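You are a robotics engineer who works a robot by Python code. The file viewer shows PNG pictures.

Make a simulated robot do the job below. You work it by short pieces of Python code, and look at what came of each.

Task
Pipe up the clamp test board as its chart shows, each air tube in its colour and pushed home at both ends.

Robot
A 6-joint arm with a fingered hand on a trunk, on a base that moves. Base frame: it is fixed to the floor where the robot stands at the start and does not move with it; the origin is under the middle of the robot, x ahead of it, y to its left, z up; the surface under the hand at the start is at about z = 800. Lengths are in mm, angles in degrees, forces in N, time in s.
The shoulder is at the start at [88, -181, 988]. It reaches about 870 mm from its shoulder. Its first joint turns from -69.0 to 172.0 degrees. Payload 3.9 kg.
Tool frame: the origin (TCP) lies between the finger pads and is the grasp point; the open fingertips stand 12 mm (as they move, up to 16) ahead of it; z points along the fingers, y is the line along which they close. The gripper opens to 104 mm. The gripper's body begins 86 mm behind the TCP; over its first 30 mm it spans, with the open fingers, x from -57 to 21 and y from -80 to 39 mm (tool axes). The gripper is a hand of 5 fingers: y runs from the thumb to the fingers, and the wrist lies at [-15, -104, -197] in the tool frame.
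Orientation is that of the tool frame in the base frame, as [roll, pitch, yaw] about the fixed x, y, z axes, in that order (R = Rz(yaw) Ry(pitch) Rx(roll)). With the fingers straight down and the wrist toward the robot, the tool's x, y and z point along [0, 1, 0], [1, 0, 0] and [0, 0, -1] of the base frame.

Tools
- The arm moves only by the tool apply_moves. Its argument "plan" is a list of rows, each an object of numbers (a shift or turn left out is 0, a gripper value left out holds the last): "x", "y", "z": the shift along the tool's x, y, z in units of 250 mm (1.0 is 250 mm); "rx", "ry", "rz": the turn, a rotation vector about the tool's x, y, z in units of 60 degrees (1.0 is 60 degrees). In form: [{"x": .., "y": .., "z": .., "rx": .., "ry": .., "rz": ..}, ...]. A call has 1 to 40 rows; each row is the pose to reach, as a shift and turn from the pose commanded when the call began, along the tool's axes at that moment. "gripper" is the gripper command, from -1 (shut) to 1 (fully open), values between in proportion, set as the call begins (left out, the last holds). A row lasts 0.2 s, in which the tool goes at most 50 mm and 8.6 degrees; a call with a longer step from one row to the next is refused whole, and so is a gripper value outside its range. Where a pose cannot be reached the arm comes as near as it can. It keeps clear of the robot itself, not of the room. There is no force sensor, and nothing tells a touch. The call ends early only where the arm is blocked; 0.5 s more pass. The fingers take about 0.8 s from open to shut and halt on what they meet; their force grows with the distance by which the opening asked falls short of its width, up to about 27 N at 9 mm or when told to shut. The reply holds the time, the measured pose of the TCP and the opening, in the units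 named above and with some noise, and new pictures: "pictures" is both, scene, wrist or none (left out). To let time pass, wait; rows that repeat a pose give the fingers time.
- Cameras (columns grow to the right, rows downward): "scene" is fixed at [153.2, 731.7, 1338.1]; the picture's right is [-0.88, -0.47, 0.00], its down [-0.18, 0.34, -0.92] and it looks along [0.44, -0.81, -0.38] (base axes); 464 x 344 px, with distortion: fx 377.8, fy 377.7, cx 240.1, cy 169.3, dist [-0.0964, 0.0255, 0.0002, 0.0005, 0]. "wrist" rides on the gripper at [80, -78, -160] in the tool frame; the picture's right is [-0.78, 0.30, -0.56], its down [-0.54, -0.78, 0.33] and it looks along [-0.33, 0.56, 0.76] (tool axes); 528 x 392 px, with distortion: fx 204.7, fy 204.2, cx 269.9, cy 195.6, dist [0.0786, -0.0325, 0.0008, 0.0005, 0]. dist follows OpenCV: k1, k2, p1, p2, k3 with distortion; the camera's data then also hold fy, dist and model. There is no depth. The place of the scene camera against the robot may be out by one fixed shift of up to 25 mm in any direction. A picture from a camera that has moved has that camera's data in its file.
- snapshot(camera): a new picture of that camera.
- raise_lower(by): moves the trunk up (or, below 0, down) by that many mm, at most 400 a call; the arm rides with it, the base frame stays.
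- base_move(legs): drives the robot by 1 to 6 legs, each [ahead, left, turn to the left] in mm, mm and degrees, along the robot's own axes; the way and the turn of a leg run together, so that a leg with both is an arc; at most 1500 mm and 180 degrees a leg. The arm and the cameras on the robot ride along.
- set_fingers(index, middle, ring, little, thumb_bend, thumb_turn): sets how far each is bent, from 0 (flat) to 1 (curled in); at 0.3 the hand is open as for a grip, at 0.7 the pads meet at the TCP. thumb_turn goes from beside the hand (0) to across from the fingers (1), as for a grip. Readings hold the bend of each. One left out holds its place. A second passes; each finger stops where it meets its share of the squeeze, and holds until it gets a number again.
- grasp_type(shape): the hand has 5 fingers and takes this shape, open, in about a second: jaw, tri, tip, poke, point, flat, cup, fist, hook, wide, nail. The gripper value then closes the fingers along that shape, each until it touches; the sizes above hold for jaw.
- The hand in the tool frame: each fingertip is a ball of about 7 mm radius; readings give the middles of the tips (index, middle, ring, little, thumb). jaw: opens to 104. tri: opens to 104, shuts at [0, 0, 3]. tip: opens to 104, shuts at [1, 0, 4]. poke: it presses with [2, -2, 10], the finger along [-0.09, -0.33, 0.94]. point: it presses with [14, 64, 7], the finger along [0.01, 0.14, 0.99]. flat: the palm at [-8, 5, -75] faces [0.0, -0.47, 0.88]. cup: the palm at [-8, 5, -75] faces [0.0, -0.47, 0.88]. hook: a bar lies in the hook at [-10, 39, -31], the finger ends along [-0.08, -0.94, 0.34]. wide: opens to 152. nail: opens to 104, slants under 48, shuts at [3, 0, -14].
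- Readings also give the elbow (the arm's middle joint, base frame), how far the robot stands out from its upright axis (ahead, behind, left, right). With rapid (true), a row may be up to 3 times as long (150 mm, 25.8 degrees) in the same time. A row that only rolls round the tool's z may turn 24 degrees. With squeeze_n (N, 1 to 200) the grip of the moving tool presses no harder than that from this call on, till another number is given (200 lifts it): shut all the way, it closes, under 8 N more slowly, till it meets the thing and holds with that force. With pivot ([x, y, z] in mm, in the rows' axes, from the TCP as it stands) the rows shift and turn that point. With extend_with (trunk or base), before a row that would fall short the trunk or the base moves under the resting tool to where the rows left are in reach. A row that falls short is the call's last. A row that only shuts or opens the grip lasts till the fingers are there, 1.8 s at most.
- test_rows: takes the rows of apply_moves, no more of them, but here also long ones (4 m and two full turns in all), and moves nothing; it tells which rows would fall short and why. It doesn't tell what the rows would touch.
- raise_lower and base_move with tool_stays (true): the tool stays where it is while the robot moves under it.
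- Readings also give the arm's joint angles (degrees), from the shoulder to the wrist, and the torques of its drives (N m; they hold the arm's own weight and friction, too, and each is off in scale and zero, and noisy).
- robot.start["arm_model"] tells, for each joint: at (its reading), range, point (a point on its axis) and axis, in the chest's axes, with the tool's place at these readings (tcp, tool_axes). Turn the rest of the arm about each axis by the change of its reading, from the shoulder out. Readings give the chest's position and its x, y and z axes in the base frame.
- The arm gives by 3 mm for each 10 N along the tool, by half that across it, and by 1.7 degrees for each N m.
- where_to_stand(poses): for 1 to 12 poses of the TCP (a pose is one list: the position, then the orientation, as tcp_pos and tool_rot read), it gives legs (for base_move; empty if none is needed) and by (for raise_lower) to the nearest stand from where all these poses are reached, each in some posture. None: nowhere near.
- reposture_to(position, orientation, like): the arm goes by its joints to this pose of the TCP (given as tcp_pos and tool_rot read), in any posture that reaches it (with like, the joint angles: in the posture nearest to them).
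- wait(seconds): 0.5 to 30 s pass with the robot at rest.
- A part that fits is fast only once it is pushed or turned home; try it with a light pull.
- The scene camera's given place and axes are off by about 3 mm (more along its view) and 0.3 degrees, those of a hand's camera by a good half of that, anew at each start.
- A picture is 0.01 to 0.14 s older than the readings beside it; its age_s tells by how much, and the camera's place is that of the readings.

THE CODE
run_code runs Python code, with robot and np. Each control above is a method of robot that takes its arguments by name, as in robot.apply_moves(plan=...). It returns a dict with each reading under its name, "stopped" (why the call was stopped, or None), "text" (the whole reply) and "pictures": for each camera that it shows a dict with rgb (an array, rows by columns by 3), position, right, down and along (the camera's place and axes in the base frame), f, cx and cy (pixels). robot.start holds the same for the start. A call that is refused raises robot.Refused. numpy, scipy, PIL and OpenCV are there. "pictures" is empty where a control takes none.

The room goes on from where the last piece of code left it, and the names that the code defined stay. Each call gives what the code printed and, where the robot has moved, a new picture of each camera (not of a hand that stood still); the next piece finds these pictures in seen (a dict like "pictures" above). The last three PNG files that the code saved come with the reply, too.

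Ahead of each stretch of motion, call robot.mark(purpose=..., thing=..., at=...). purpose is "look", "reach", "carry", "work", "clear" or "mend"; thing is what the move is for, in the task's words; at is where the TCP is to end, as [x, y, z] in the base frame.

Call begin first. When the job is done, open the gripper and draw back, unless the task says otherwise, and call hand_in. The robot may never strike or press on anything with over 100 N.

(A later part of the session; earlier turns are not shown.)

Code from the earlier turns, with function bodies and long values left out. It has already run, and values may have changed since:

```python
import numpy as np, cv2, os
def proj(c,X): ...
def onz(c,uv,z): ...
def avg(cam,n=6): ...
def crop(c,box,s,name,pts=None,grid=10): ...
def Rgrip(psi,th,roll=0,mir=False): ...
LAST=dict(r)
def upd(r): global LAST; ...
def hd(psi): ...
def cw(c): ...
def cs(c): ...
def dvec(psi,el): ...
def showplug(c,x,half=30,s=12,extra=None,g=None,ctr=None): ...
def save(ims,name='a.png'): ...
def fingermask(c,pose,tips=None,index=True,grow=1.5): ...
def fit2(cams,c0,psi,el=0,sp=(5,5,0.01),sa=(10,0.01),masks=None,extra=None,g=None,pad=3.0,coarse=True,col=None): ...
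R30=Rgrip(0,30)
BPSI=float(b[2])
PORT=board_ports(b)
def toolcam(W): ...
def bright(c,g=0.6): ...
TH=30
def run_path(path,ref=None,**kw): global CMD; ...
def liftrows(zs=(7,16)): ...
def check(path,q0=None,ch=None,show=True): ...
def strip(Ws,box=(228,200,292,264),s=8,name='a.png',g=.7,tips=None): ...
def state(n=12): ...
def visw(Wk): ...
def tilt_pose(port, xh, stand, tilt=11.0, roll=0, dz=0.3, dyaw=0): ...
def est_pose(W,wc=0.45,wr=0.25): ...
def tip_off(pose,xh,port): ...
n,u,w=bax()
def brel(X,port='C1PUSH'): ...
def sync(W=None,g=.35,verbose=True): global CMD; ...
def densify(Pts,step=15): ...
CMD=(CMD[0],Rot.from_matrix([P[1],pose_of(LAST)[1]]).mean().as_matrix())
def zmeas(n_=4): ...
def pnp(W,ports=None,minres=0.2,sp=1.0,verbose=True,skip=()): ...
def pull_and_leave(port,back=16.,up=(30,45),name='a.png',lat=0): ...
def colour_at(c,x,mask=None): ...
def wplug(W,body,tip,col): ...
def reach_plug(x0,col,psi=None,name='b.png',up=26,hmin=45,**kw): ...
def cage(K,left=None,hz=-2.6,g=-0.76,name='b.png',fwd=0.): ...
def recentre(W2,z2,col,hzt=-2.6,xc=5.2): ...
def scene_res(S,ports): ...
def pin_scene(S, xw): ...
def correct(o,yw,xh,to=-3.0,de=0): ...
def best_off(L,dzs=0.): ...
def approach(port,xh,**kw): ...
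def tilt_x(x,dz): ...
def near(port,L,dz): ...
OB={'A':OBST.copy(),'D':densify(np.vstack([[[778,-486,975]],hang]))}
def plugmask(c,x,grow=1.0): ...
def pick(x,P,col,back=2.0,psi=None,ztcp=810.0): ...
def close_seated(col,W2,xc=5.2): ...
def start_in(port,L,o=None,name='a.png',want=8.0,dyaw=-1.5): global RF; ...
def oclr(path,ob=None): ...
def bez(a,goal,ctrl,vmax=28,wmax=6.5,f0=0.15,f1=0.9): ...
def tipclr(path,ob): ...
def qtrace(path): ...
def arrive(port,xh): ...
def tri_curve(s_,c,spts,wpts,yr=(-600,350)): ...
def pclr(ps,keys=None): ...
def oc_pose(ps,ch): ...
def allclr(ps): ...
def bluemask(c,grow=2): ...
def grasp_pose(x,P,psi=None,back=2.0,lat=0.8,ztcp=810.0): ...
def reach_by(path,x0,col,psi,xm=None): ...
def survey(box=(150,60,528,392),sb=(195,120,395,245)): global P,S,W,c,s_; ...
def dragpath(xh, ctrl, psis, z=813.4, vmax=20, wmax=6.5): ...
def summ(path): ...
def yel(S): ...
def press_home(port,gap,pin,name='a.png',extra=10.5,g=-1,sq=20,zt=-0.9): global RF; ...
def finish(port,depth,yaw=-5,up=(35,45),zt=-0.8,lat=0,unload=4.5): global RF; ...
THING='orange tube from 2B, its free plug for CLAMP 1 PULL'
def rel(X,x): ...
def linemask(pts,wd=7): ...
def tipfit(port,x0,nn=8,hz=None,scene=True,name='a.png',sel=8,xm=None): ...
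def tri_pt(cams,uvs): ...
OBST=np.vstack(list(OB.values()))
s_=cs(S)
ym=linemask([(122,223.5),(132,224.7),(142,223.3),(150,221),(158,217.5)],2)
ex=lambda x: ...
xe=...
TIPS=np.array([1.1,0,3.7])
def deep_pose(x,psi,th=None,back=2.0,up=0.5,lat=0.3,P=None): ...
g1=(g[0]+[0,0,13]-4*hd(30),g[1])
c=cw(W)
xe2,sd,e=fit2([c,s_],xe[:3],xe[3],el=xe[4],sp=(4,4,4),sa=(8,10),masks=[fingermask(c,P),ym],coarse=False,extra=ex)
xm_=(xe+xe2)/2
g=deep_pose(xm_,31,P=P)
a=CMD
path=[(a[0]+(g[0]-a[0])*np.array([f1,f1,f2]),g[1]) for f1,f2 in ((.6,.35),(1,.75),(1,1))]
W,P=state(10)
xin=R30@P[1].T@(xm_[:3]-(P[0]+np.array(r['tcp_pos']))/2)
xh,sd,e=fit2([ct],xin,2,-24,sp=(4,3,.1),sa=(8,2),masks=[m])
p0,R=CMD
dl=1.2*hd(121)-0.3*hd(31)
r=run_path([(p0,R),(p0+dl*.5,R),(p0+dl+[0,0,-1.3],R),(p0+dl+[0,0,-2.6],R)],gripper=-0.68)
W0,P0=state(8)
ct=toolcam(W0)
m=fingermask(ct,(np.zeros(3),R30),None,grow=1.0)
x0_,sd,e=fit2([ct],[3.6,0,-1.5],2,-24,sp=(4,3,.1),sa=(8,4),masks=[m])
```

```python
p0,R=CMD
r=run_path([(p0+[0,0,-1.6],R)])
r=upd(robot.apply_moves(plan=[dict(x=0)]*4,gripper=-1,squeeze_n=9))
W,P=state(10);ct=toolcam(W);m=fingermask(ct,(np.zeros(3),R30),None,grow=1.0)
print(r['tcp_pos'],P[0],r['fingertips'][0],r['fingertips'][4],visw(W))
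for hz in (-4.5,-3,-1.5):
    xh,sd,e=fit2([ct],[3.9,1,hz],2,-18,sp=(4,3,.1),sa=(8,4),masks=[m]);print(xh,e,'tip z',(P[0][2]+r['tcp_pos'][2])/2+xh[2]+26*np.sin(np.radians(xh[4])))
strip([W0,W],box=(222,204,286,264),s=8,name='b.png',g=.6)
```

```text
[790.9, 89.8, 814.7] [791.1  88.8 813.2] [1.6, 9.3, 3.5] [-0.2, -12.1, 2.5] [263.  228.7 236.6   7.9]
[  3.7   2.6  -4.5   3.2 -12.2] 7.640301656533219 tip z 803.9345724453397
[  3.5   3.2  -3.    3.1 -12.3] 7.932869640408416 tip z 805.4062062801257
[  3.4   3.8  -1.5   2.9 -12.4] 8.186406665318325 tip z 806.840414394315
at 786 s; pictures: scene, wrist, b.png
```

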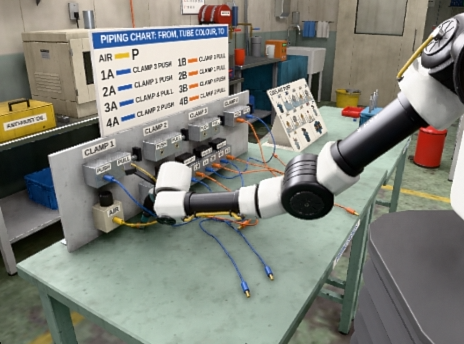

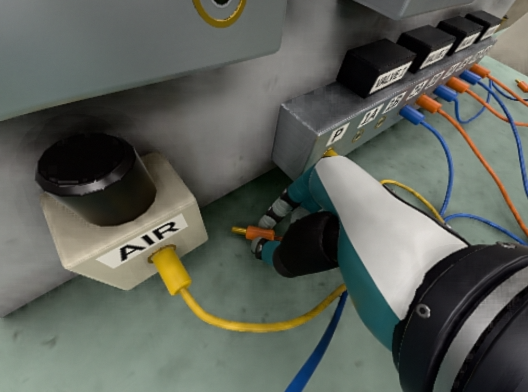

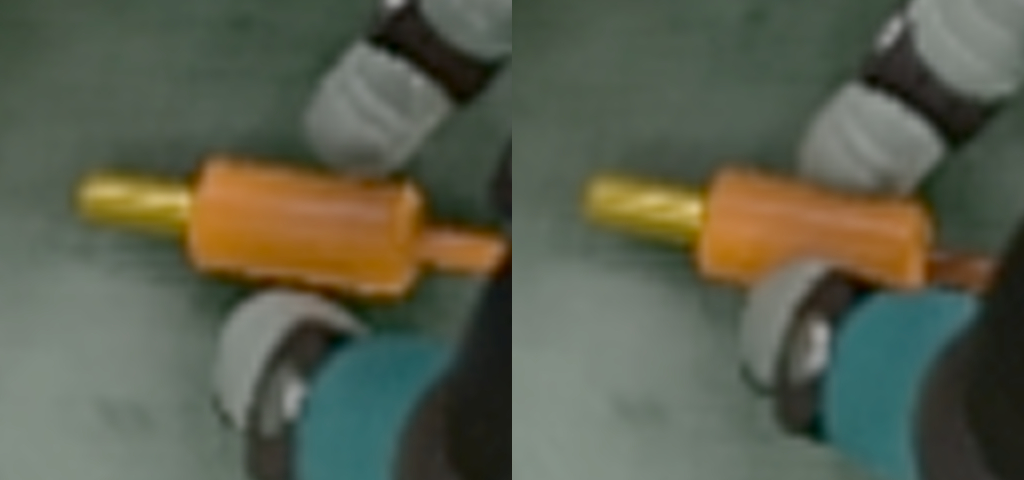

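```python
xh=np.array([3.7,2.3,-4.2,3.,-12.]);xg=xh.copy();xg[4]=-6;xg[3]=1
sync(W);goal=tilt_pose('C1PULL',xg,20,tilt=0,dz=0)
pre=liftrows((3,8));path=pre+bez(pre[-1],(goal[0]-3*n,goal[1]),[(785,82,850),(750,70,900),(730,100,975)],20,5,0.2,0.9)+[goal]
qtrace(path);print(oclr(path).round(0),tipclr(path,OBST))
print([brel(p+R@R30.T@np.array([33,2,-8]),'C1PULL').round(0).tolist() for p,R in path])
```

```text
measured - commanded [0.3 0.2 0.4]
[791.  89. 817.] [31. 28.  0.] [ 33.  21.   0.  44. -20. -48. 100.] [ 0. 42. 66.  1.]
[791.  89. 822.] [31. 28.  0.] [ 32.  21.   0.  46. -20. -49.  99.] [ 0. 44. 69.  1.]
[788.  87. 831.] [31. 28.  0.] [ 31.  22.   0.  50. -18. -52.  98.] [ 0. 45. 75.  4.]
[781.  84. 848.] [31. 28.  0.] [ 29.  23.   0.  57. -16. -56.  97.] [ 0. 46. 84.  7.]
[773.  82. 865.] [29. 28. -0.] [ 27.  23.   0.  63. -16. -61.  98.] [ 0. 46. 90.  6.]
[766.  82. 881.] [24. 29. -0.] [ 26.  23.   0.  66. -18. -67. 102.] [ 0. 46. 93.  5.]
[761.  83. 895.] [20. 30. -0.] [ 26.  22.   0.  69. -21. -71. 106.] [ 0. 44. 94.  5.]
[756.  84. 907.] [15. 31. -0.] [ 27.  21.   0.  70. -23. -75. 109.] [ 0. 40. 95.  4.]
[752.  87. 919.] [10. 32. -0.] [ 28.  19.   0.  70. -26. -79. 113.] [ 0. 36. 95.  4.]
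[748.  90. 932.] [ 6. 32. -0.] [ 30.  18.   0.  70. -29. -83. 116.] [ 0. 32. 95.  4.]
[745.  94. 947.] [ 1. 33. -0.] [ 32.  17.   0.  70. -31. -87. 119.] [ 0. 28. 95.  4.]
[744. 101. 964.] [-3. 34.  0.] [ 35.  15.   0.  69. -34. -91. 121.] [ 0. 24. 95.  4.]
[748. 108. 975.] [-4. 34.  0.] [ 37.  15.   0.  68. -35. -92. 121.] [ 0. 23. 94.  2.]
[753. 111. 979.] [-4. 34.  0.] [ 38.  14.   0.  66. -36. -92. 121.] [ 0. 23. 93.  2.]
[756. 111. 979.] [-4. 34.  0.] [ 39.  14.   0.  65. -36. -91. 121.] [ 0. 24. 92.  1.]
[10. 14. 16. 18. 25. 28. 30. 32. 30. 30. 30. 31. 32. 31. 30.] [72, 69, 67, 65, 67, 73, 77, 81, 82, 79, 75, 71, 68, 66, 66]
[[9.0, -3.0, -166.0], [9.0, -3.0, -161.0], [6.0, -5.0, -152.0], [-0.0, -9.0, -134.0], [-7.0, -12.0, -117.0], [-13.0, -14.0, -101.0], [-17.0, -16.0, -87.0], [-20.0, -17.0, -74.0], [-24.0, -18.0, -61.0], [-27.0, -18.0, -48.0], [-30.0, -16.0, -33.0], [-31.0, -12.0, -15.0], [-28.0, -5.0, -4.0], [-22.0, -1.0, -1.0], [-19.0, -1.0, -1.0]]
at 786 s; pictures: none, as the robot has not moved
```

```python
robot.mark(purpose='carry',thing=THING,at=goal[0].round(0).tolist())
r=run_path(path);HOFF=np.zeros(3)
W,P=state(4);sync(W);T=tipfit('C1PULL',[3.7,2.3,-4.2,1,-4],nn=6,sel=12)
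```

```text
measured - commanded [ 1.6 -1.5  0.7]
in hand [ 3.3  2.9 -4.2  7.6 -5.7] e 10.2 tip [-19.2   2.3   0.6] yaw 6.1 el 0.3 visw 7.3 [1.6, 9.3, 3.5] [-0.7, -11.5, 3.0]
at 791 s; pictures: scene, wrist, a.png
```

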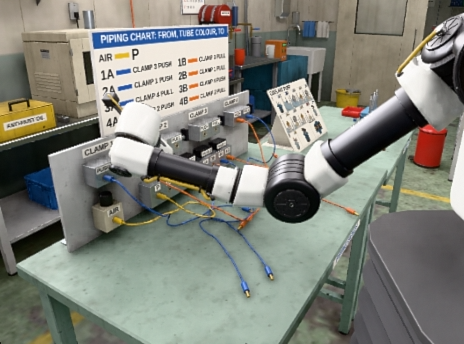

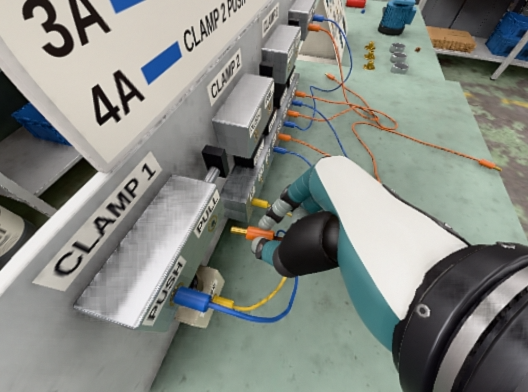

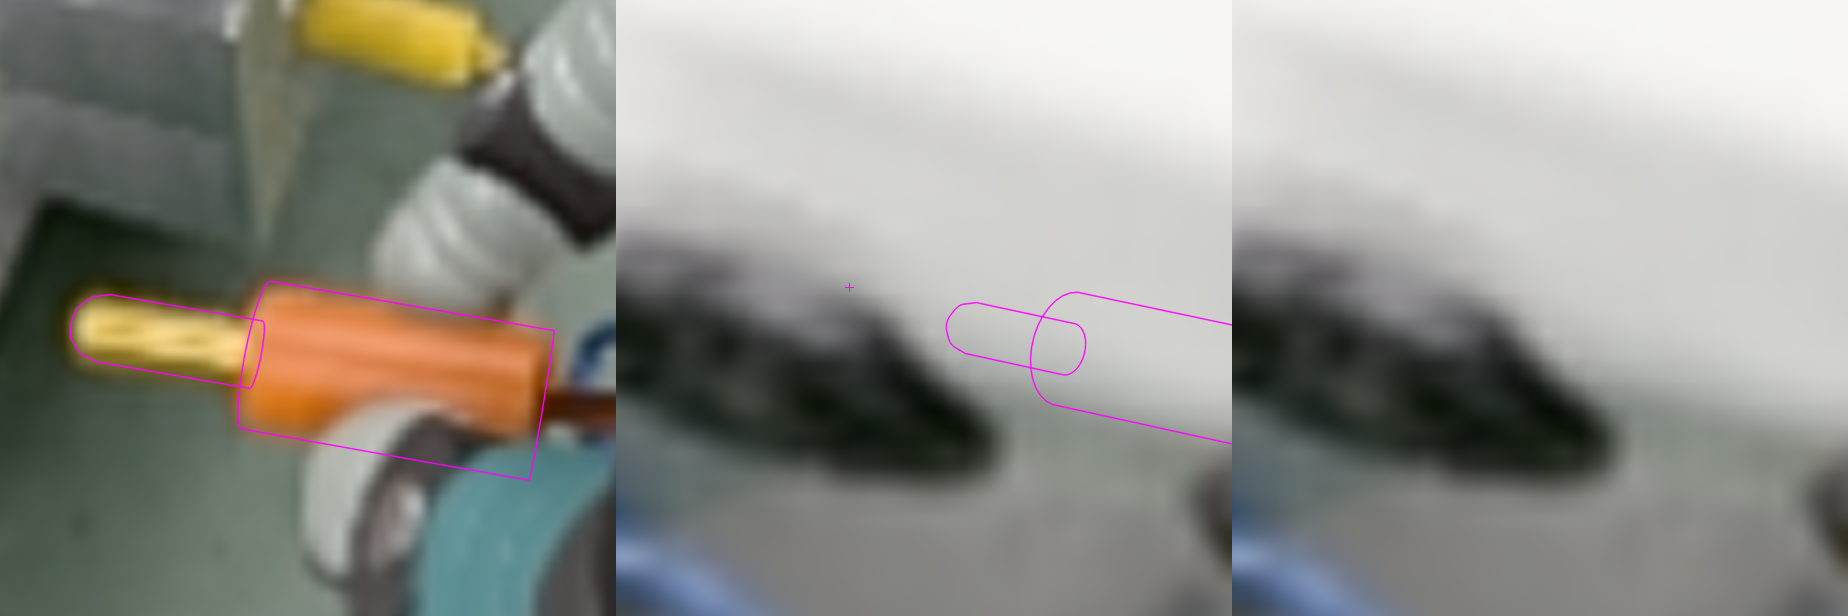

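```python
W,P=state(24);ct=toolcam(W);m=fingermask(ct,(np.zeros(3),R30),None,grow=1.0)|linemask([(275,226),(279,226)],4);ps=est_pose(W);print(visw(W),P[0],LAST['tcp_pos'],CMD[0])
ims=[]
for el in (-14,-10,-6,-2,2):
    x,sd,e=fit2([ct],[3.3,2.8,-4.6],7.6+.43*(el+5.7),el,sp=(6,3,.05),sa=(12,.05),masks=[m],coarse=False);o,yw,e2=tip_off(ps,x,'C1PULL');print(x,'%.2f'%e,o)
crop(bright(W,.9),(226,214,286,250),26,'a.png',None,0)
ce=dict(ct);M=ps[1]@R30.T;ce['position']=ps[0]+M@ct['position']
for k in ('right','down','along'):ce[k]=M@ct[k]
xb,sd,e=fit2([ce],PORT['C1PUSH']-12.8*n,BPSI,sp=(5,5,.01),sa=(2,.01),masks=[fingermask(ce,ps)]);print('blue',e,brel(xb[:3],'C1PUSH'))
ring=PORT['C1PULL']+np.vstack([k*(np.outer(np.cos(np.arange(4)*np.pi/2),u)+np.outer(np.sin(np.arange(4)*np.pi/2),w)) for k in (0,8)])
crop(bright(ce,.7),(195,205,255,245),24,'b.png',proj(ce,ring),0)
```

```text
[263.  242.2 245.9   3.7] [757.6 110.3 979.5] [757.6, 109.7, 979.2] [756.6 110.8 978.9]
[ -5.7   6.9  -4.6  28.2 -14. ] 9.13 [-30.8  15.2  -4.7]
[ -5.5   7.   -4.6  30.2 -10. ] 9.18 [-30.9  16.3  -2.9]
[-5.3  6.9 -4.6 31.  -6. ] 9.10 [-30.8  16.6  -1.1]
[-5.   7.1 -4.6 34.1 -2. ] 9.24 [-31.3  18.    0.7]
[-5.   6.9 -4.6 36.6  2. ] 9.31 [-32.2  18.8   2.4]
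blue 10.542486054799557 [-13.7   0.9  -0. ]
at 793 s; pictures: a.png, b.png
```

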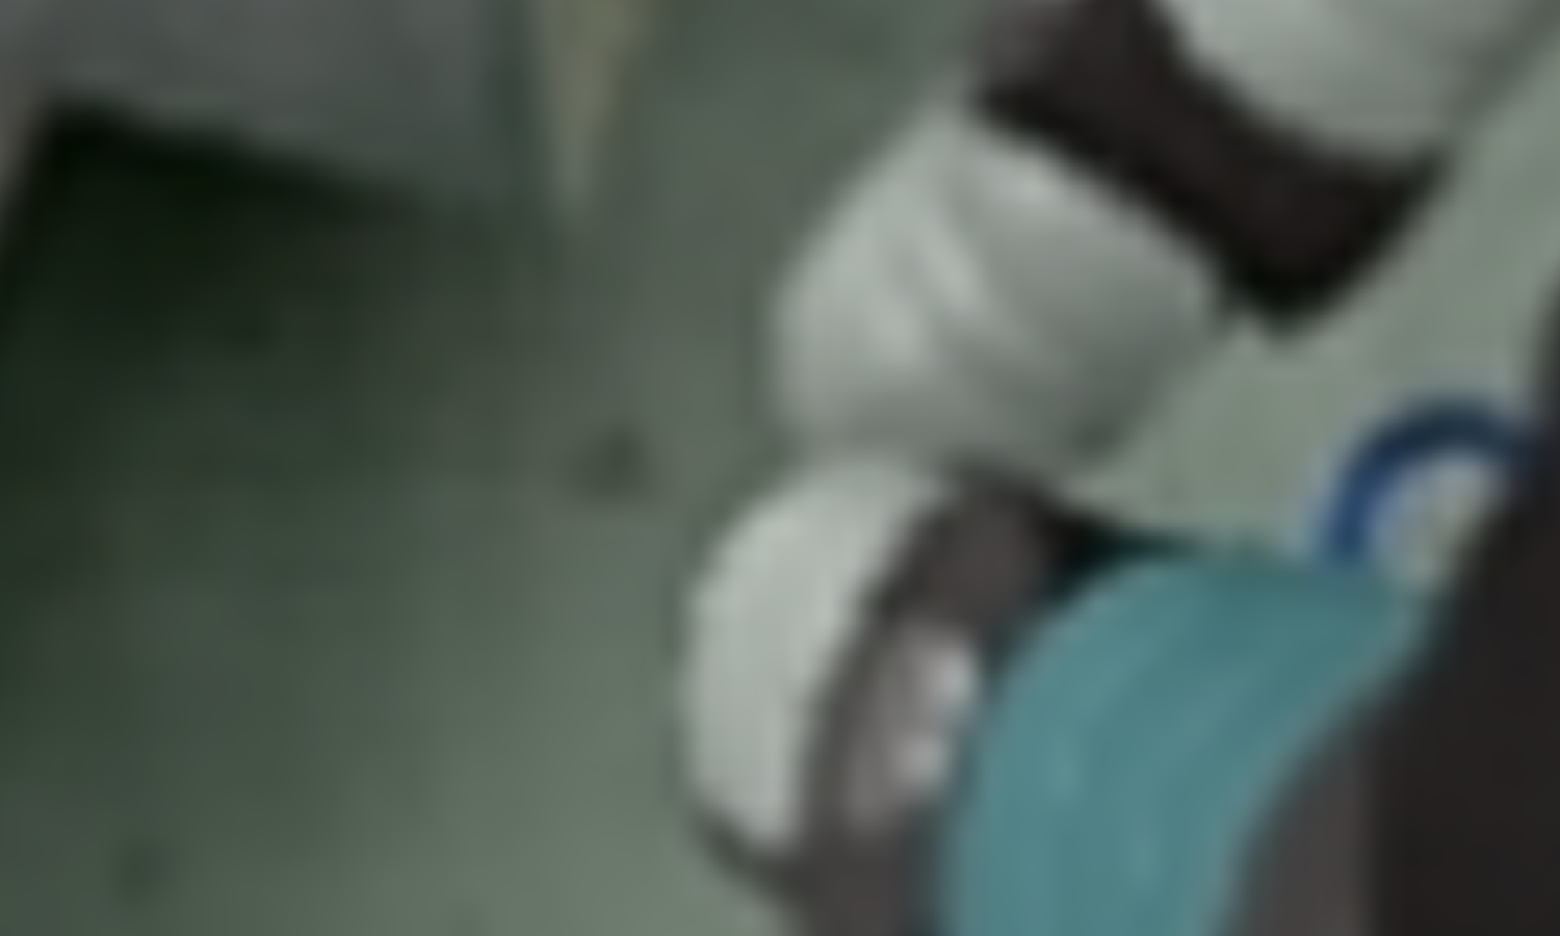

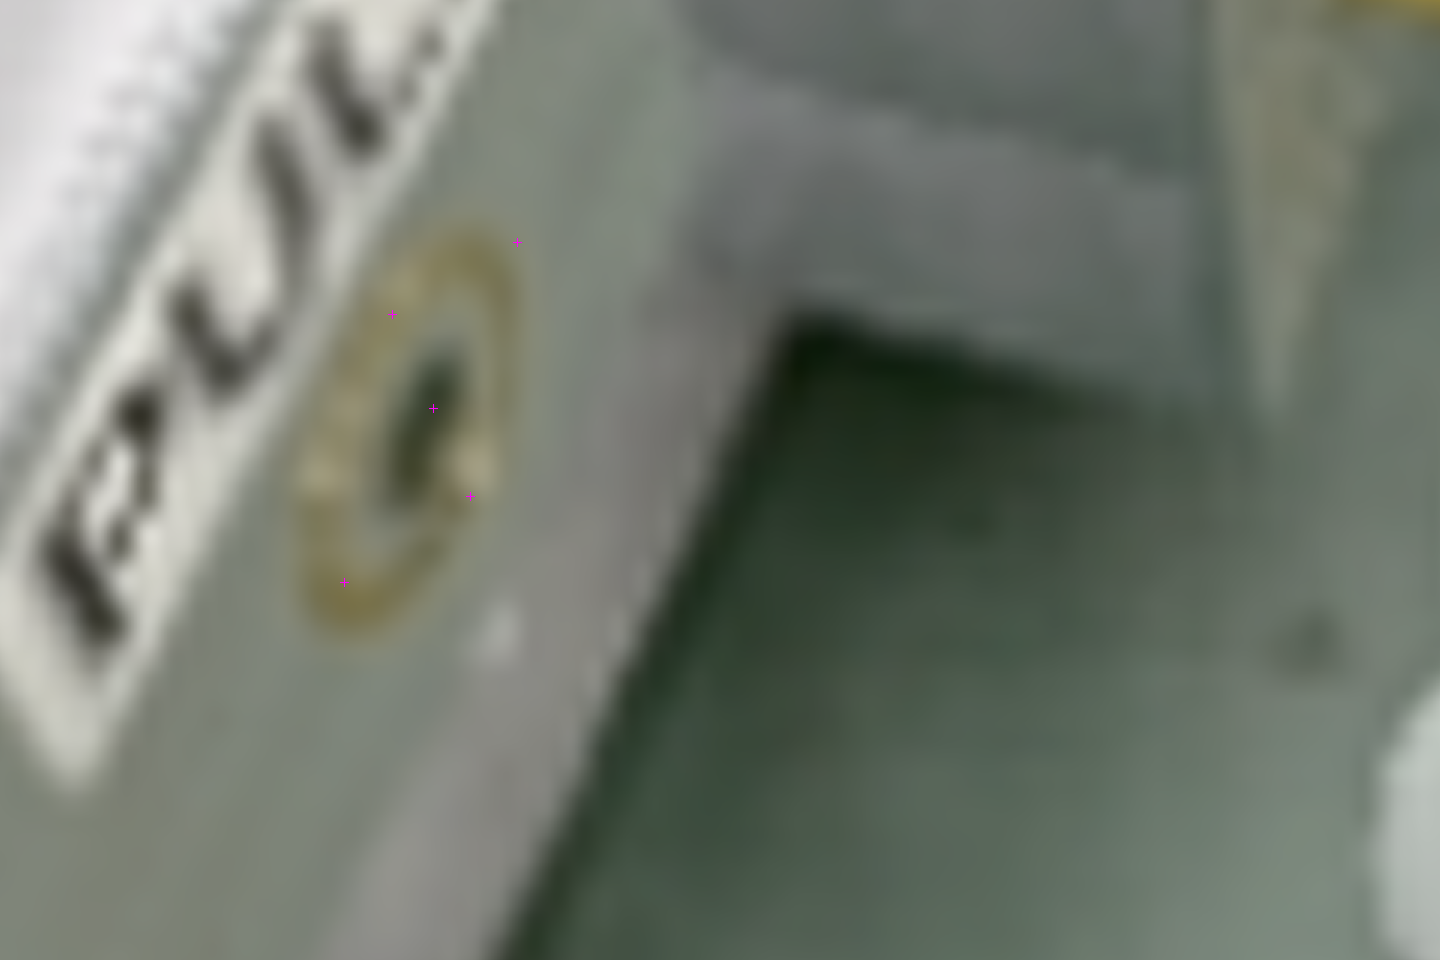

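```python
survey(box=(170,130,400,360),sb=(100,160,290,270))
```

```text
[757.6 110.3 979.5] [22.1, 281.5, 28.3]
at 793 s; pictures: a.png, b.png, c.png
```

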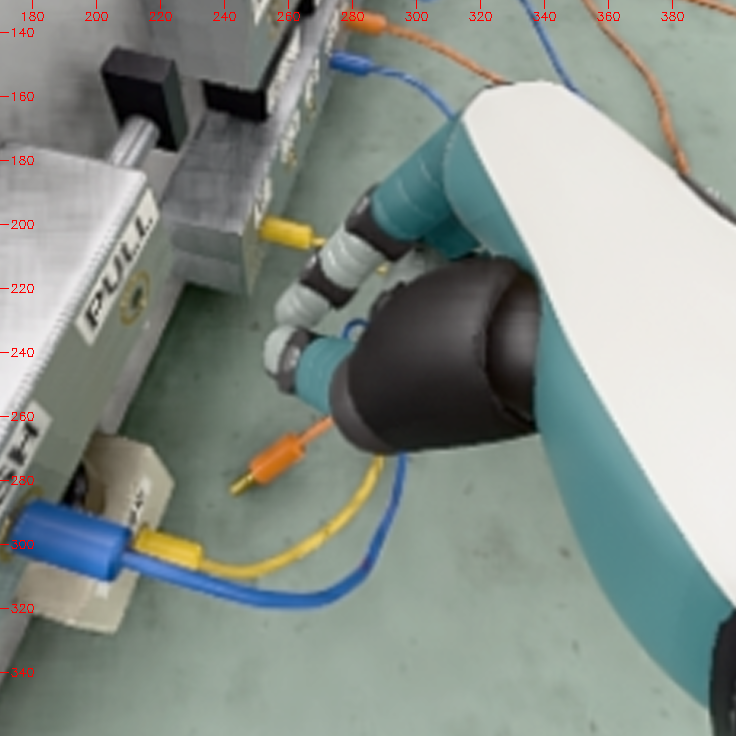

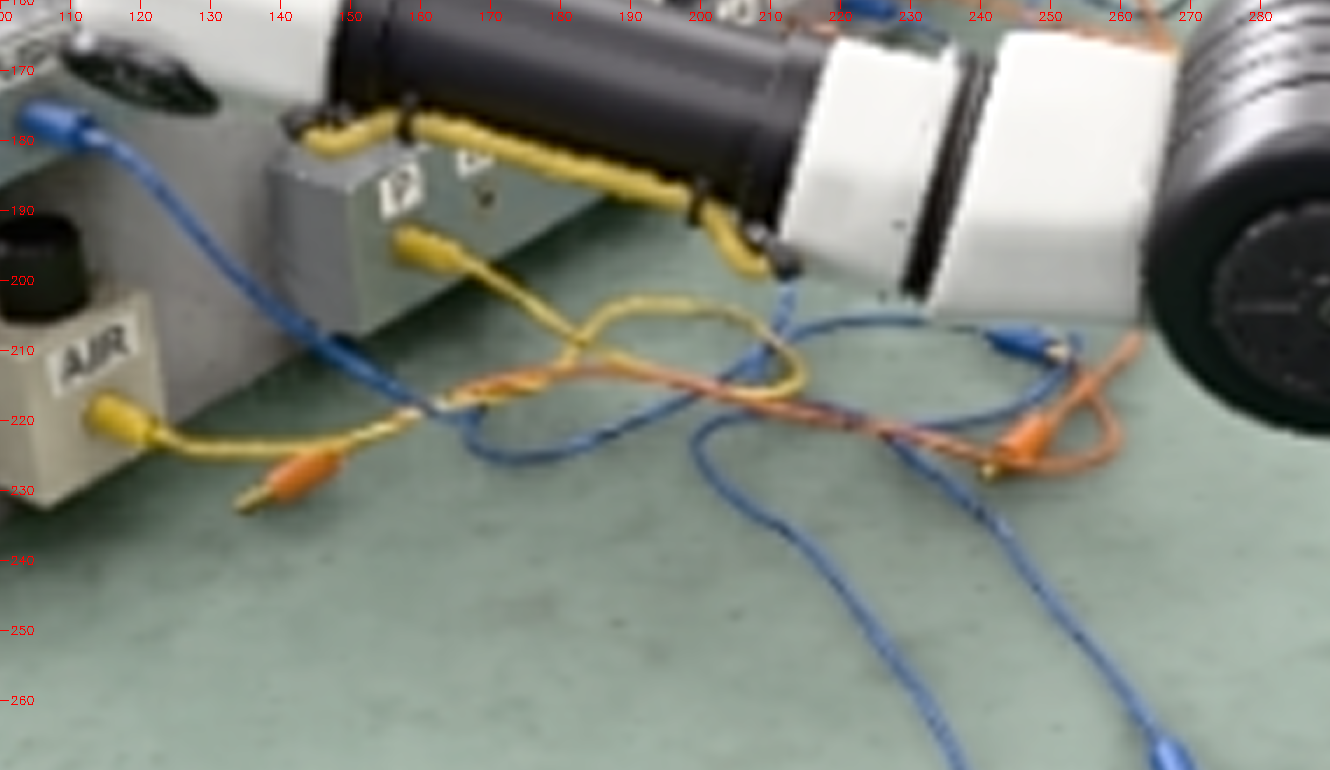

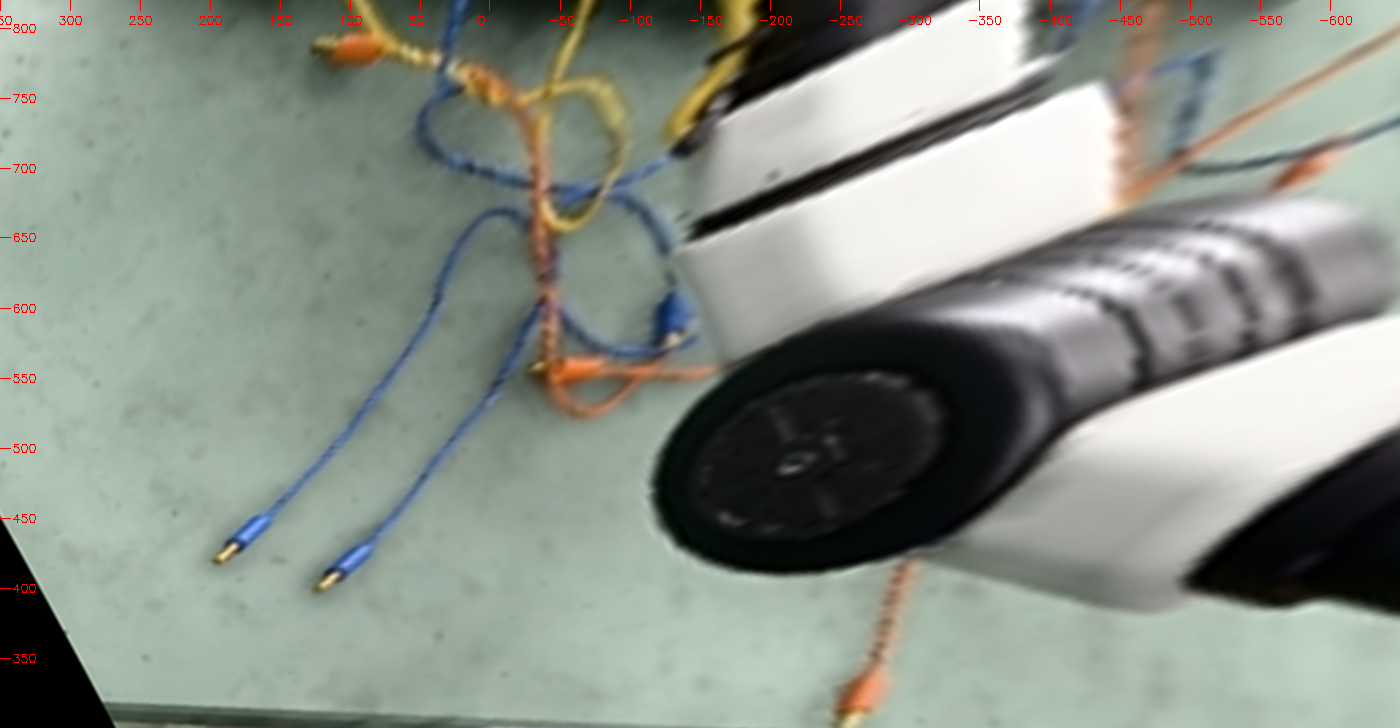

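```python
Xc,rr=tri_pt([c,s_],[(256.5,273.5),(143.5,227.5)]);print(Xc,rr)
ym=linemask([(122,222.5),(132,224.2),(142,223.8),(150,222.5),(158,219.5)],2)
xe,sd,e=fit2([c,s_],Xc,50,el=-22,sp=(4,4,4),sa=(8,10),masks=[fingermask(c,P),ym],coarse=False,extra=ex);print(xe,sd,e)
save([showplug(bright(c,.8),xe,26,13),showplug(bright(s_,.8),xe,16,21)],'a.png')
Yt=tri_curve(s_,c,[(124,222.5),(130,223.8),(137,224.2),(144,223.7),(151,222.3),(156,220.5)],[(233,305),(240,308),(250,308),(262,304),(272,297),(281,288),(288,275),(291,262),(290,245)],yr=(-50,220));print(Yt.round(0))
At=tri_curve(s_,c,[(115,180.5),(120,184.5),(125,190),(131,197),(138,204),(145,209.5),(152,214),(158,217.5)],[(210,306),(230,312),(250,316),(265,318),(276,315),(285,305),(291,292),(295,280),(295,268),(292,250)],yr=(-50,220));print(At.round(0))
OB['Y']=densify([PORT['P'],(774,6,855),(752,11,853),(732,16,850),(714,18,845),(680,14,836),(650,0,828),(655,-45,815),(700,-85,806),(748,-79,807),(753,-61,812),(743,-28,819),(722,20,835),(715,47,842)]+list(Yt[::-1,:3])+[PORT['AIR']],10)
OB['A']=densify(np.vstack([PORT['C1PUSH'],At[:,:3],(722,65,836),(747,27,817)]),10)
OB['AIRbox']=np.array([PORT['AIR']+a*u+b*w+k*n for a in (-25,-10,10,25) for b in (-25,-10,10,25,35) for k in (0,15,30)]+[PORT['AIR']+20*n+b*w+15*np.array([np.cos(t),np.sin(t),0]) for b in (40,55,65) for t in np.arange(6)])
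OBST=np.vstack(list(OB.values()))
for h in (35,42,50):
    g=deep_pose(xe,h,up=-1);print(h,g[0],allclr(g))
```

```text
[769.3 110.1 814.7] [array([ 0.3, -0.2]), array([-0.2,  0.1])]
[769.4 109.7 815.7  42.4 -28.5] [0.2 0.2 0.4 0.8 1.1] 5.579728363376106
[[779. 164. 855.   0.]
 [762. 161. 854.   0.]
 [747. 152. 853.   0.]
 [737. 139. 851.   0.]
 [727. 124. 850.   0.]
 [723. 110. 849.   0.]]
[[774. 178. 974.   1.]
 [759. 178. 967.   1.]
 [748. 176. 955.   1.]
 [736. 171. 938.   0.]
 [727. 161. 918.   0.]
 [720. 147. 898.   0.]
 [715. 130. 879.   0.]
 [714. 112. 861.   0.]]
35 [765.7 106.4 818.5] ([25.0, 20.0, 0.0, 57.0, -17.0, -52.0, 96.0], 'mg 43 sv 80 board 14 table 7', {6: (12, [727.0, 57.0, 832.0]), 7: (-1, [727.0, 57.0, 832.0]), 9: (4, [734.0, 134.0, 850.0]), 10: (-7, [715.0, 130.0, 879.0]), 11: (17, [719.0, 143.0, 894.0])})
42 [765.9 106.2 818.5] ([24.0, 22.0, 0.0, 60.0, -10.0, -49.0, 88.0], 'mg 45 sv 80 board 9 table 7', {6: (15, [732.0, 50.0, 828.0]), 7: (2, [727.0, 57.0, 832.0]), 9: (4, [734.0, 134.0, 850.0]), 10: (-11, [715.0, 130.0, 879.0])})
50 [766.2 105.9 818.5] ([23.0, 25.0, 0.0, 61.0, -2.0, -45.0, 77.0], 'mg 48 sv 77 board 4 table 7', {7: (6, [732.0, 50.0, 828.0]), 9: (3, [728.0, 126.0, 850.0]), 10: (-12, [715.0, 123.0, 872.0])})
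at 793 s; pictures: a.png
```

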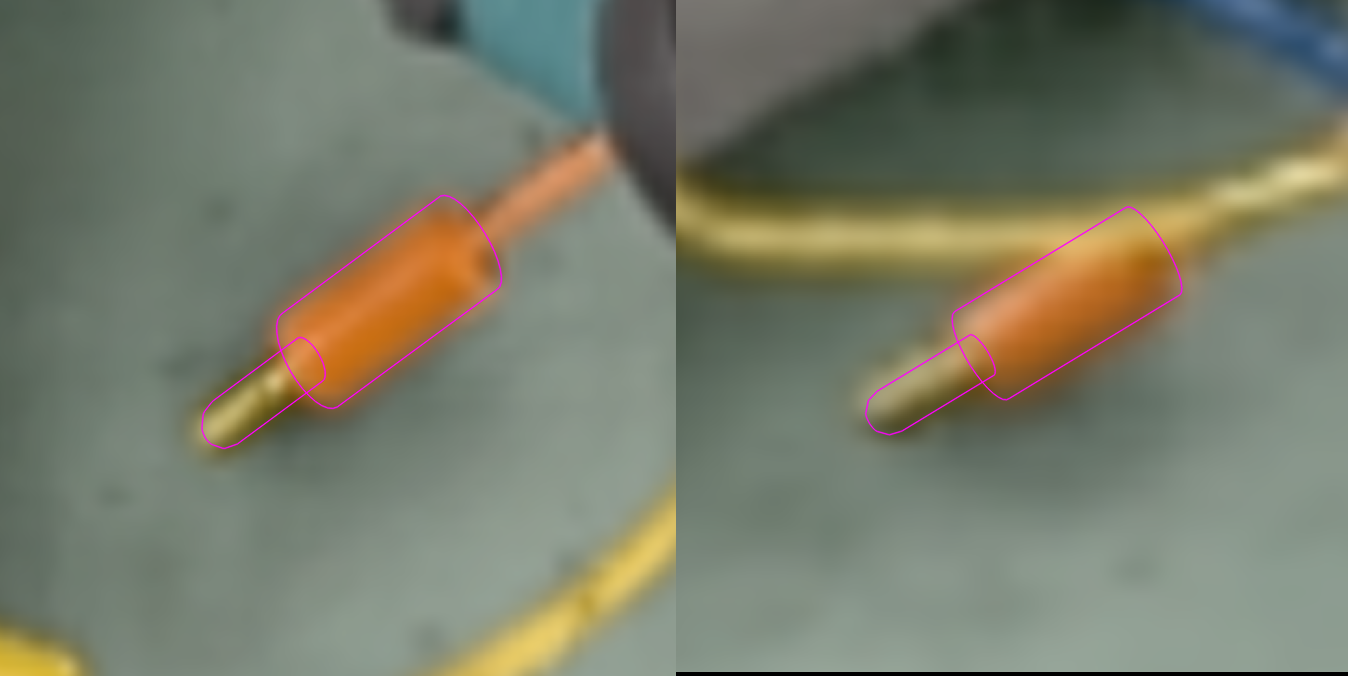

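```python
for th in (12,16,20):
    for h in (32,37,42):
        g=deep_pose(xe,h,th=th,up=-1);print(th,h,allclr(g))
```

```text
12 32 ([39.0, 17.0, 0.0, 42.0, -22.0, -63.0, 89.0], 'mg 40 sv 61 board 7 table 7', {7: (10, [718.0, 68.0, 844.0]), 9: (5, [739.0, 142.0, 851.0]), 10: (7, [719.0, 143.0, 894.0]), 11: (5, [724.0, 154.0, 909.0]), 12: (6, [726.0, 160.0, 916.0]), 13: (8, [773.0, 178.0, 973.0])})
12 37 ([37.0, 18.0, 0.0, 45.0, -20.0, -61.0, 84.0], 'mg 41 sv 67 board 4 table 7', {7: (14, [718.0, 68.0, 844.0]), 9: (4, [739.0, 142.0, 851.0]), 10: (4, [717.0, 136.0, 886.0]), 11: (7, [724.0, 154.0, 909.0]), 12: (10, [724.0, 154.0, 909.0]), 13: (11, [764.0, 178.0, 969.0])})
12 42 ([35.0, 19.0, 0.0, 48.0, -17.0, -60.0, 78.0], 'mg 42 sv 71 board 1 table 7', {7: (18, [718.0, 68.0, 844.0]), 9: (4, [734.0, 134.0, 850.0]), 10: (0, [717.0, 136.0, 886.0]), 11: (10, [724.0, 154.0, 909.0]), 12: (14, [724.0, 154.0, 909.0]), 13: (13, [764.0, 178.0, 969.0])})
16 32 ([35.0, 18.0, 0.0, 47.0, -21.0, -62.0, 91.0], 'mg 41 sv 70 board 9 table 7', {6: (18, [727.0, 57.0, 832.0]), 7: (6, [718.0, 68.0, 844.0]), 9: (5, [739.0, 142.0, 851.0]), 10: (4, [717.0, 136.0, 886.0]), 11: (7, [724.0, 154.0, 909.0]), 12: (10, [724.0, 154.0, 909.0]), 13: (11, [764.0, 178.0, 969.0])})
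16 37 ([33.0, 19.0, 0.0, 49.0, -18.0, -60.0, 86.0], 'mg 42 sv 75 board 6 table 7', {7: (11, [718.0, 68.0, 844.0]), 9: (5, [739.0, 142.0, 851.0]), 10: (0, [717.0, 136.0, 886.0]), 11: (10, [724.0, 154.0, 909.0]), 12: (14, [724.0, 154.0, 909.0]), 13: (13, [764.0, 178.0, 969.0])})
16 42 ([32.0, 20.0, 0.0, 52.0, -14.0, -58.0, 80.0], 'mg 43 sv 79 board 3 table 7', {7: (14, [727.0, 57.0, 832.0]), 9: (4, [734.0, 134.0, 850.0]), 10: (-3, [717.0, 136.0, 886.0]), 11: (13, [721.0, 149.0, 901.0]), 12: (18, [721.0, 149.0, 901.0]), 13: (17, [756.0, 177.0, 964.0])})
20 32 ([32.0, 19.0, 0.0, 51.0, -20.0, -59.0, 93.0], 'mg 42 sv 77 board 12 table 7', {6: (15, [727.0, 57.0, 832.0]), 7: (3, [718.0, 68.0, 844.0]), 9: (5, [739.0, 142.0, 851.0]), 10: (0, [717.0, 136.0, 886.0]), 11: (9, [721.0, 149.0, 901.0]), 12: (14, [721.0, 149.0, 901.0]), 13: (15, [764.0, 178.0, 969.0])})
20 37 ([30.0, 20.0, 0.0, 53.0, -17.0, -57.0, 88.0], 'mg 43 sv 81 board 9 table 7', {6: (18, [727.0, 57.0, 832.0]), 7: (8, [716.0, 58.0, 843.0]), 9: (4, [734.0, 134.0, 850.0]), 10: (-3, [717.0, 136.0, 886.0]), 11: (13, [721.0, 149.0, 901.0]), 12: (18, [721.0, 149.0, 901.0]), 13: (19, [756.0, 177.0, 964.0])})
20 42 ([29.0, 21.0, 0.0, 55.0, -13.0, -55.0, 82.0], 'mg 44 sv 84 board 5 table 7', {7: (10, [727.0, 57.0, 832.0]), 9: (3, [734.0, 134.0, 850.0]), 10: (-6, [715.0, 130.0, 879.0]), 11: (17, [721.0, 149.0, 901.0])})
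at 793 s; pictures: none, as the robot has not moved
```

```python
g=deep_pose(xe,36,th=14,up=-1.8);g1=(g[0]+[0,0,13]-3*hd(36),g[1])
for ctrl in ([(750,85,940),(760,80,870)],[(755,75,930),(768,80,860)]):
    path=bez(CMD,g1,ctrl,22,6,0.05,0.85);check(path);print(oclr(path).round(0))
qtrace(path)
```

```text
rows 11 ikerr 0.0 margin 25 sv 76 dq 5 board 8 table 36 q end [ 34.  19.   0.  51. -18. -64.  84.]
[33. 35. 36. 35. 33. 28. 23. 18.  7. -3. -5.]
rows 11 ikerr 0.0 margin 25 sv 76 dq 5 board 7 table 36 q end [ 34.  19.   0.  51. -18. -64.  84.]
[34. 36. 39. 37. 35. 33. 28. 21.  9. -2. -5.]
[756. 105. 970.] [-3. 34.  0.] [ 38.  15.   0.  65. -35. -90. 121.] [ 0. 25. 91.  2.]
[757.  96. 952.] [ 2. 31. -1.] [ 35.  17.   0.  66. -32. -87. 117.] [ 0. 28. 92.  4.]
[758.  91. 938.] [ 7. 29. -1.] [ 34.  18.   0.  66. -29. -84. 112.] [ 0. 31. 92.  5.]
[759.  88. 925.] [12. 26. -2.] [ 33.  19.   0.  66. -26. -82. 107.] [ 0. 33. 92.  5.]
[760.  86. 912.] [17. 24. -2.] [ 32.  20.   0.  65. -23. -79. 102.] [ 0. 36. 91.  5.]
[761.  85. 900.] [22. 21. -2.] [ 32.  21.   0.  64. -21. -77.  97.] [ 0. 38. 90.  5.]
[762.  85. 886.] [27. 19. -1.] [ 32.  21.   0.  62. -19. -74.  92.] [ 0. 41. 89.  5.]
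[763.  88. 871.] [32. 16. -1.] [ 32.  21.   0.  60. -17. -71.  86.] [ 0. 44. 86.  5.]
[764.  93. 852.] [36. 14. -0.] [ 33.  21.   0.  56. -16. -67.  82.] [ 0. 44. 82.  4.]
[764. 100. 838.] [36. 14. -0.] [ 34.  20.   0.  52. -17. -65.  84.] [ 0. 43. 78.  3.]
[764. 105. 831.] [36. 14. -0.] [ 34.  19.   0.  51. -18. -64.  84.] [ 0. 42. 76.  1.]
at 793 s; pictures: none, as the robot has not moved
```

```python
g=deep_pose(xe,35,th=14,up=-1.8);g1=(g[0]+[0,0,11]+1.5*hd(-55),g[1])
path=bez(CMD,g1,[(755,75,930),(772,85,855)],22,6,0.05,0.85);check(path)
robot.mark(purpose='mend',thing=THING,at=g[0].round(0).tolist())
r=run_path(path,gripper=-0.6)
W,P=state(12);c=cw(W);sync(W);S=avg('scene',30);s_=cs(S)
xe2,sd,e=fit2([c],xe[:3],xe[3],el=xe[4],sp=(4,4,4),sa=(8,6),masks=[fingermask(c,P)],coarse=True,extra=ex);print(xe,xe2,sd,e)
save([showplug(bright(c,.8),xe2,60,8),showplug(bright(s_,.8),xe2,30,16)],'a.png')
```

```text
rows 11 ikerr 0.0 margin 25 sv 72 dq 5 board 4 table 34 q end [ 35.  19.   0.  49. -19. -63.  86.]
measured - commanded [ 0.8  0.5 -1.6]
[769.4 109.7 815.7  42.4 -28.5] [762.5  96.5 810.1  45.5 -14.5] [0.1 0.4 0.9 0.7 2. ] 25.005324067010893
at 796 s; pictures: scene, wrist, a.png
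```

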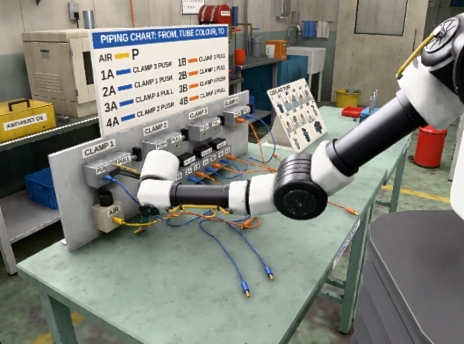

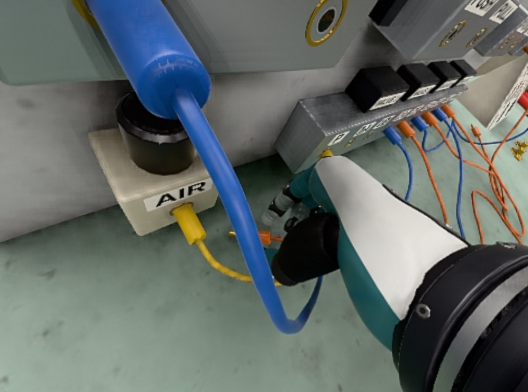

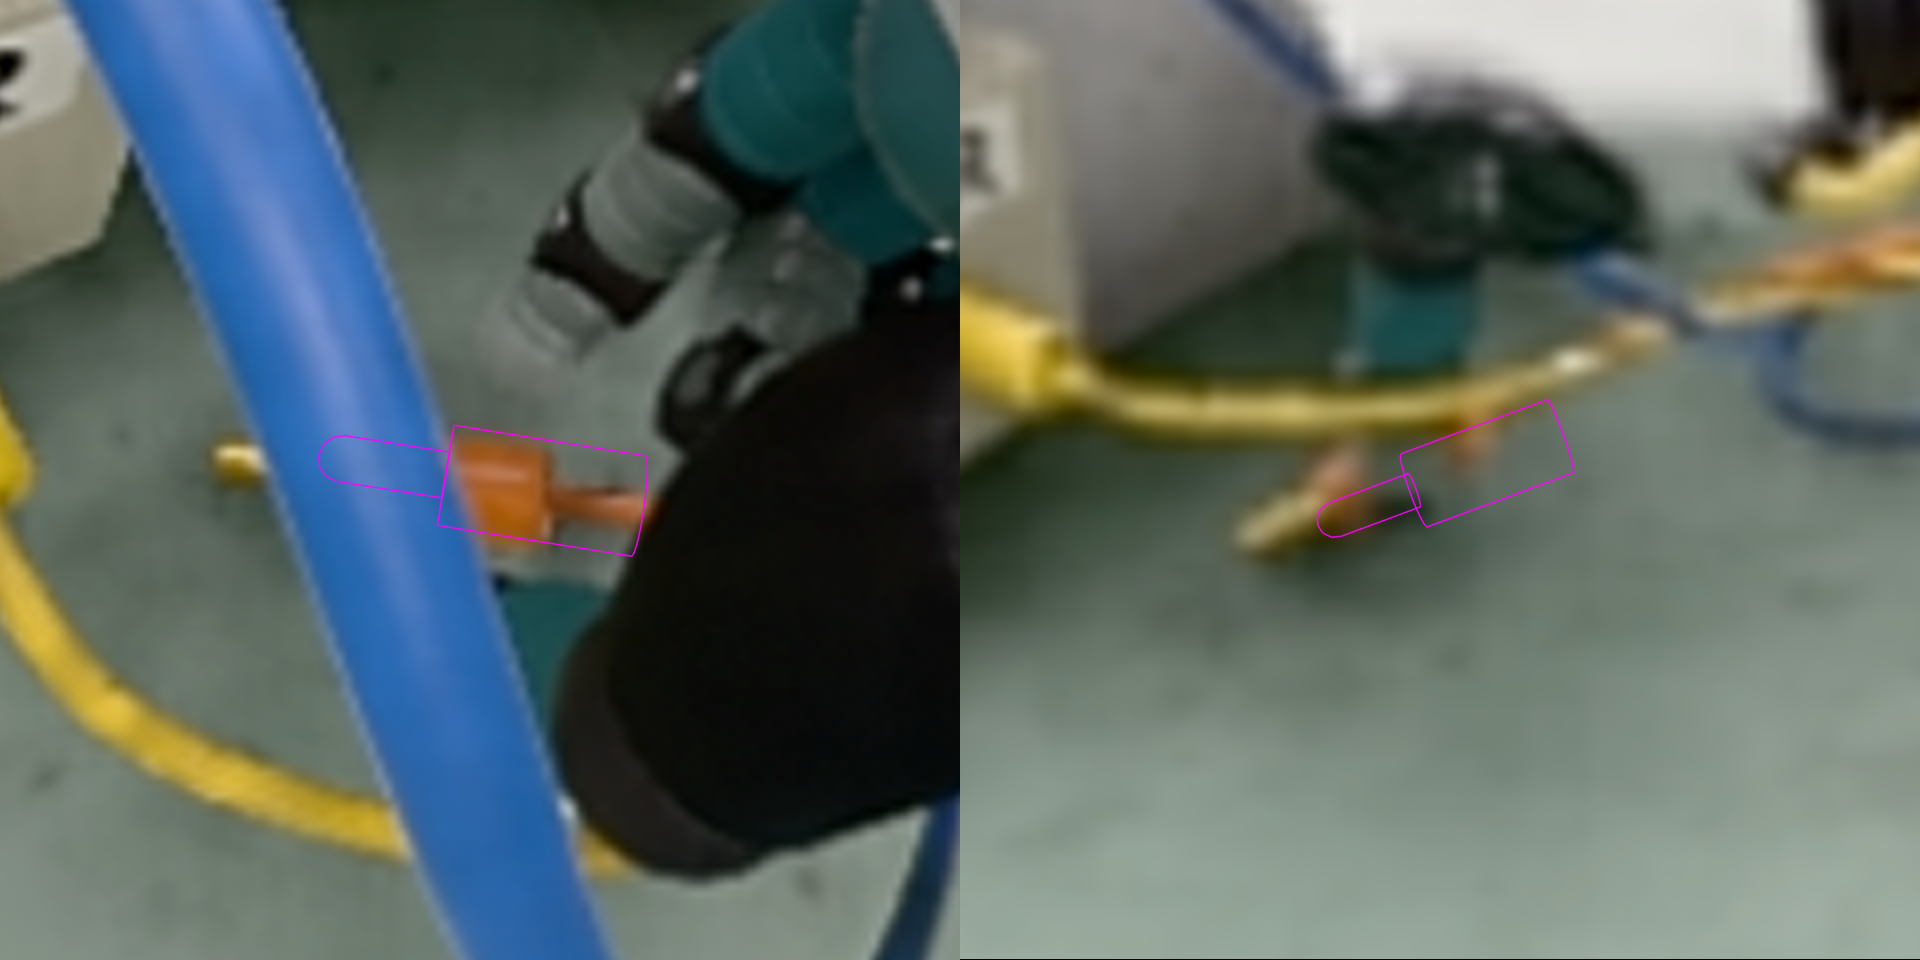

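```python
bm=bluemask(c)
xe2,sd,e=fit2([c],xe[:3],xe[3],el=xe[4],sp=(4,4,4),sa=(5,2),masks=[fingermask(c,P)|bm],coarse=False,extra=ex);print(xe,xe2,sd,e)
save([showplug(bright(c,.8),xe2,40,11),showplug(bright(s_,.8),xe2,20,22,extra=proj(s_,P[0]+np.array(LAST['fingertips'])[[0,4]]@P[1].T))],'a.png');print(P[0],LAST['tcp_pos'],CMD[0])
```

```text
[769.4 109.7 815.7  42.4 -28.5] [769.5 110.2 815.1  41.9 -27.9] [0.1 0.5 0.8 0.9 1.8] 7.6037507023906565
[768.4 105.9 827.9] [766.9, 105.9, 827.7] [767.2 105.5 828.8]
at 796 s; pictures: a.png
```

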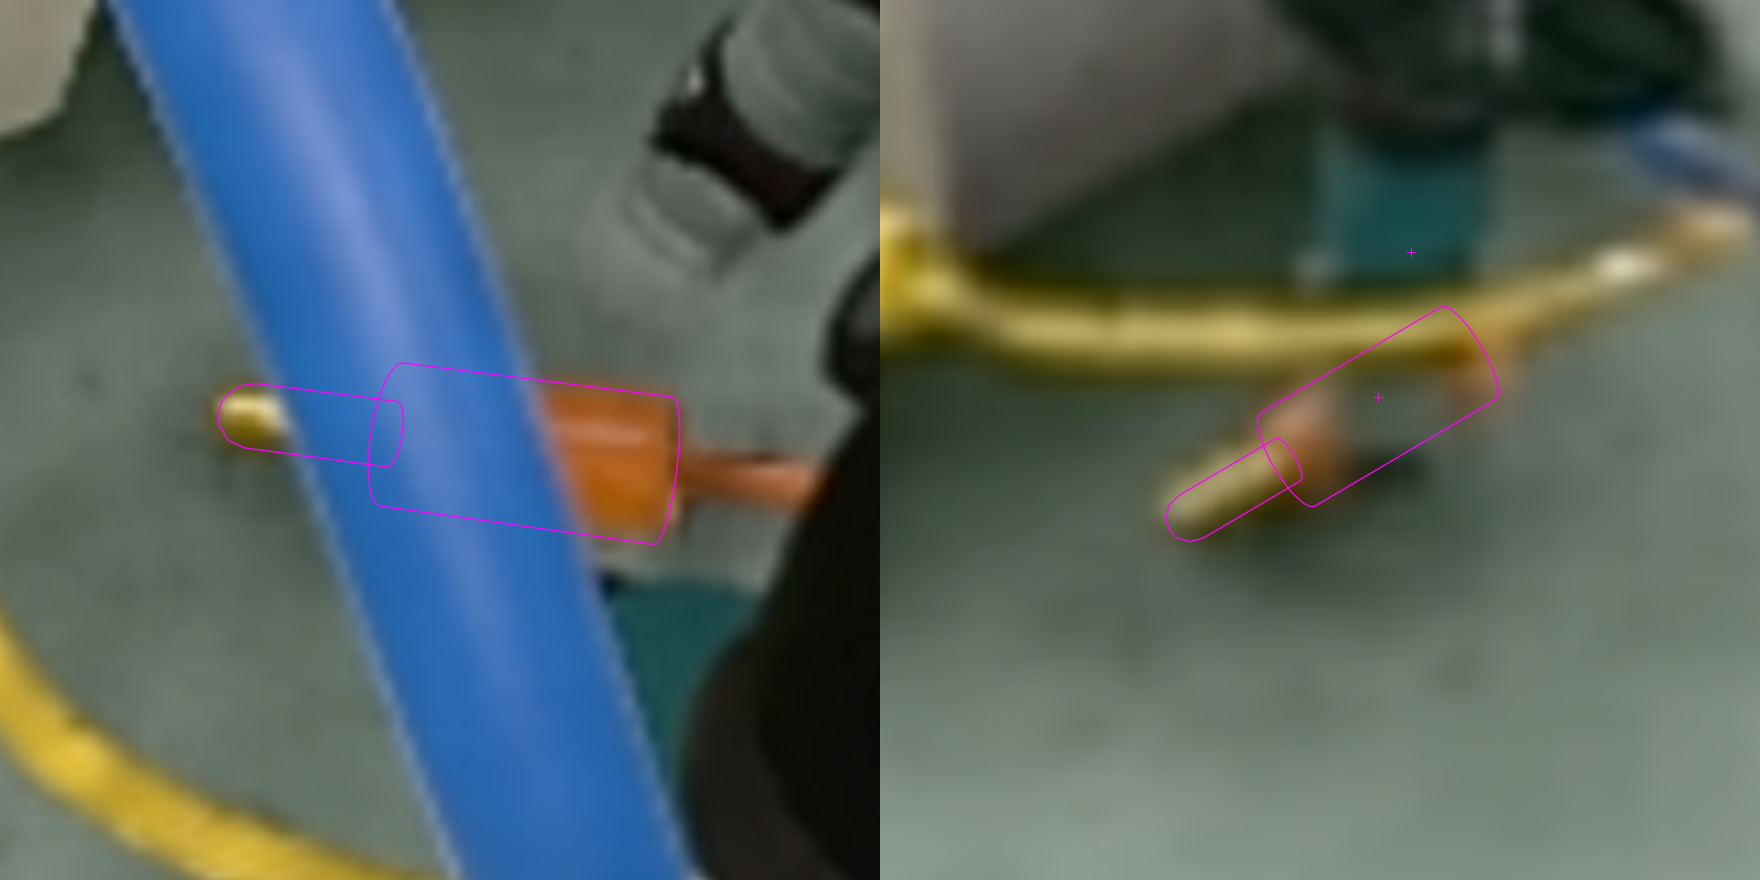

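```python
xm_=(xe+xe2)/2;g=deep_pose(xm_,37,th=14,up=-1.8,lat=0.6,P=P);a=CMD
path=[(a[0]+(g[0]-a[0])*np.array([f1,f1,f2]),g[1]) for f1,f2 in ((.7,.35),(1,.75),(1,1))];check(path)
r=run_path(path);W0,P0=state(6);S0=avg('scene',12)
r=upd(robot.apply_moves(plan=[dict(x=0)]*5,gripper=-1,squeeze_n=10))
W,P=state(10);S=avg('scene',12)
xin=R30@P[1].T@(xm_[:3]-(P[0]+np.array(r['tcp_pos']))/2);print('expected in hand',xin,r['tcp_pos'],P[0],r['fingertips'][0],r['fingertips'][4],visw(W))
strip([W0,W],box=(222,204,286,264),s=10,name='b.png',g=.6);save([showplug(bright(cs(k),.8),xm_,16,22) for k in (S0,S)],'a.png')
```

```text
rows 3 ikerr 0.0 margin 42 sv 71 dq 2 board 5 table 23 q end [ 35.  19.   0.  48. -19. -61.  84.]
expected in hand [ 6.6  1.3 -1.7] [765.6, 106.2, 819.0] [765.1 104.5 818.3] [1.4, 9.0, 4.4] [0.0, -11.9, 2.6] [267.5 230.9 245.9  15. ]
at 798 s; pictures: scene, wrist, b.png, a.png
```

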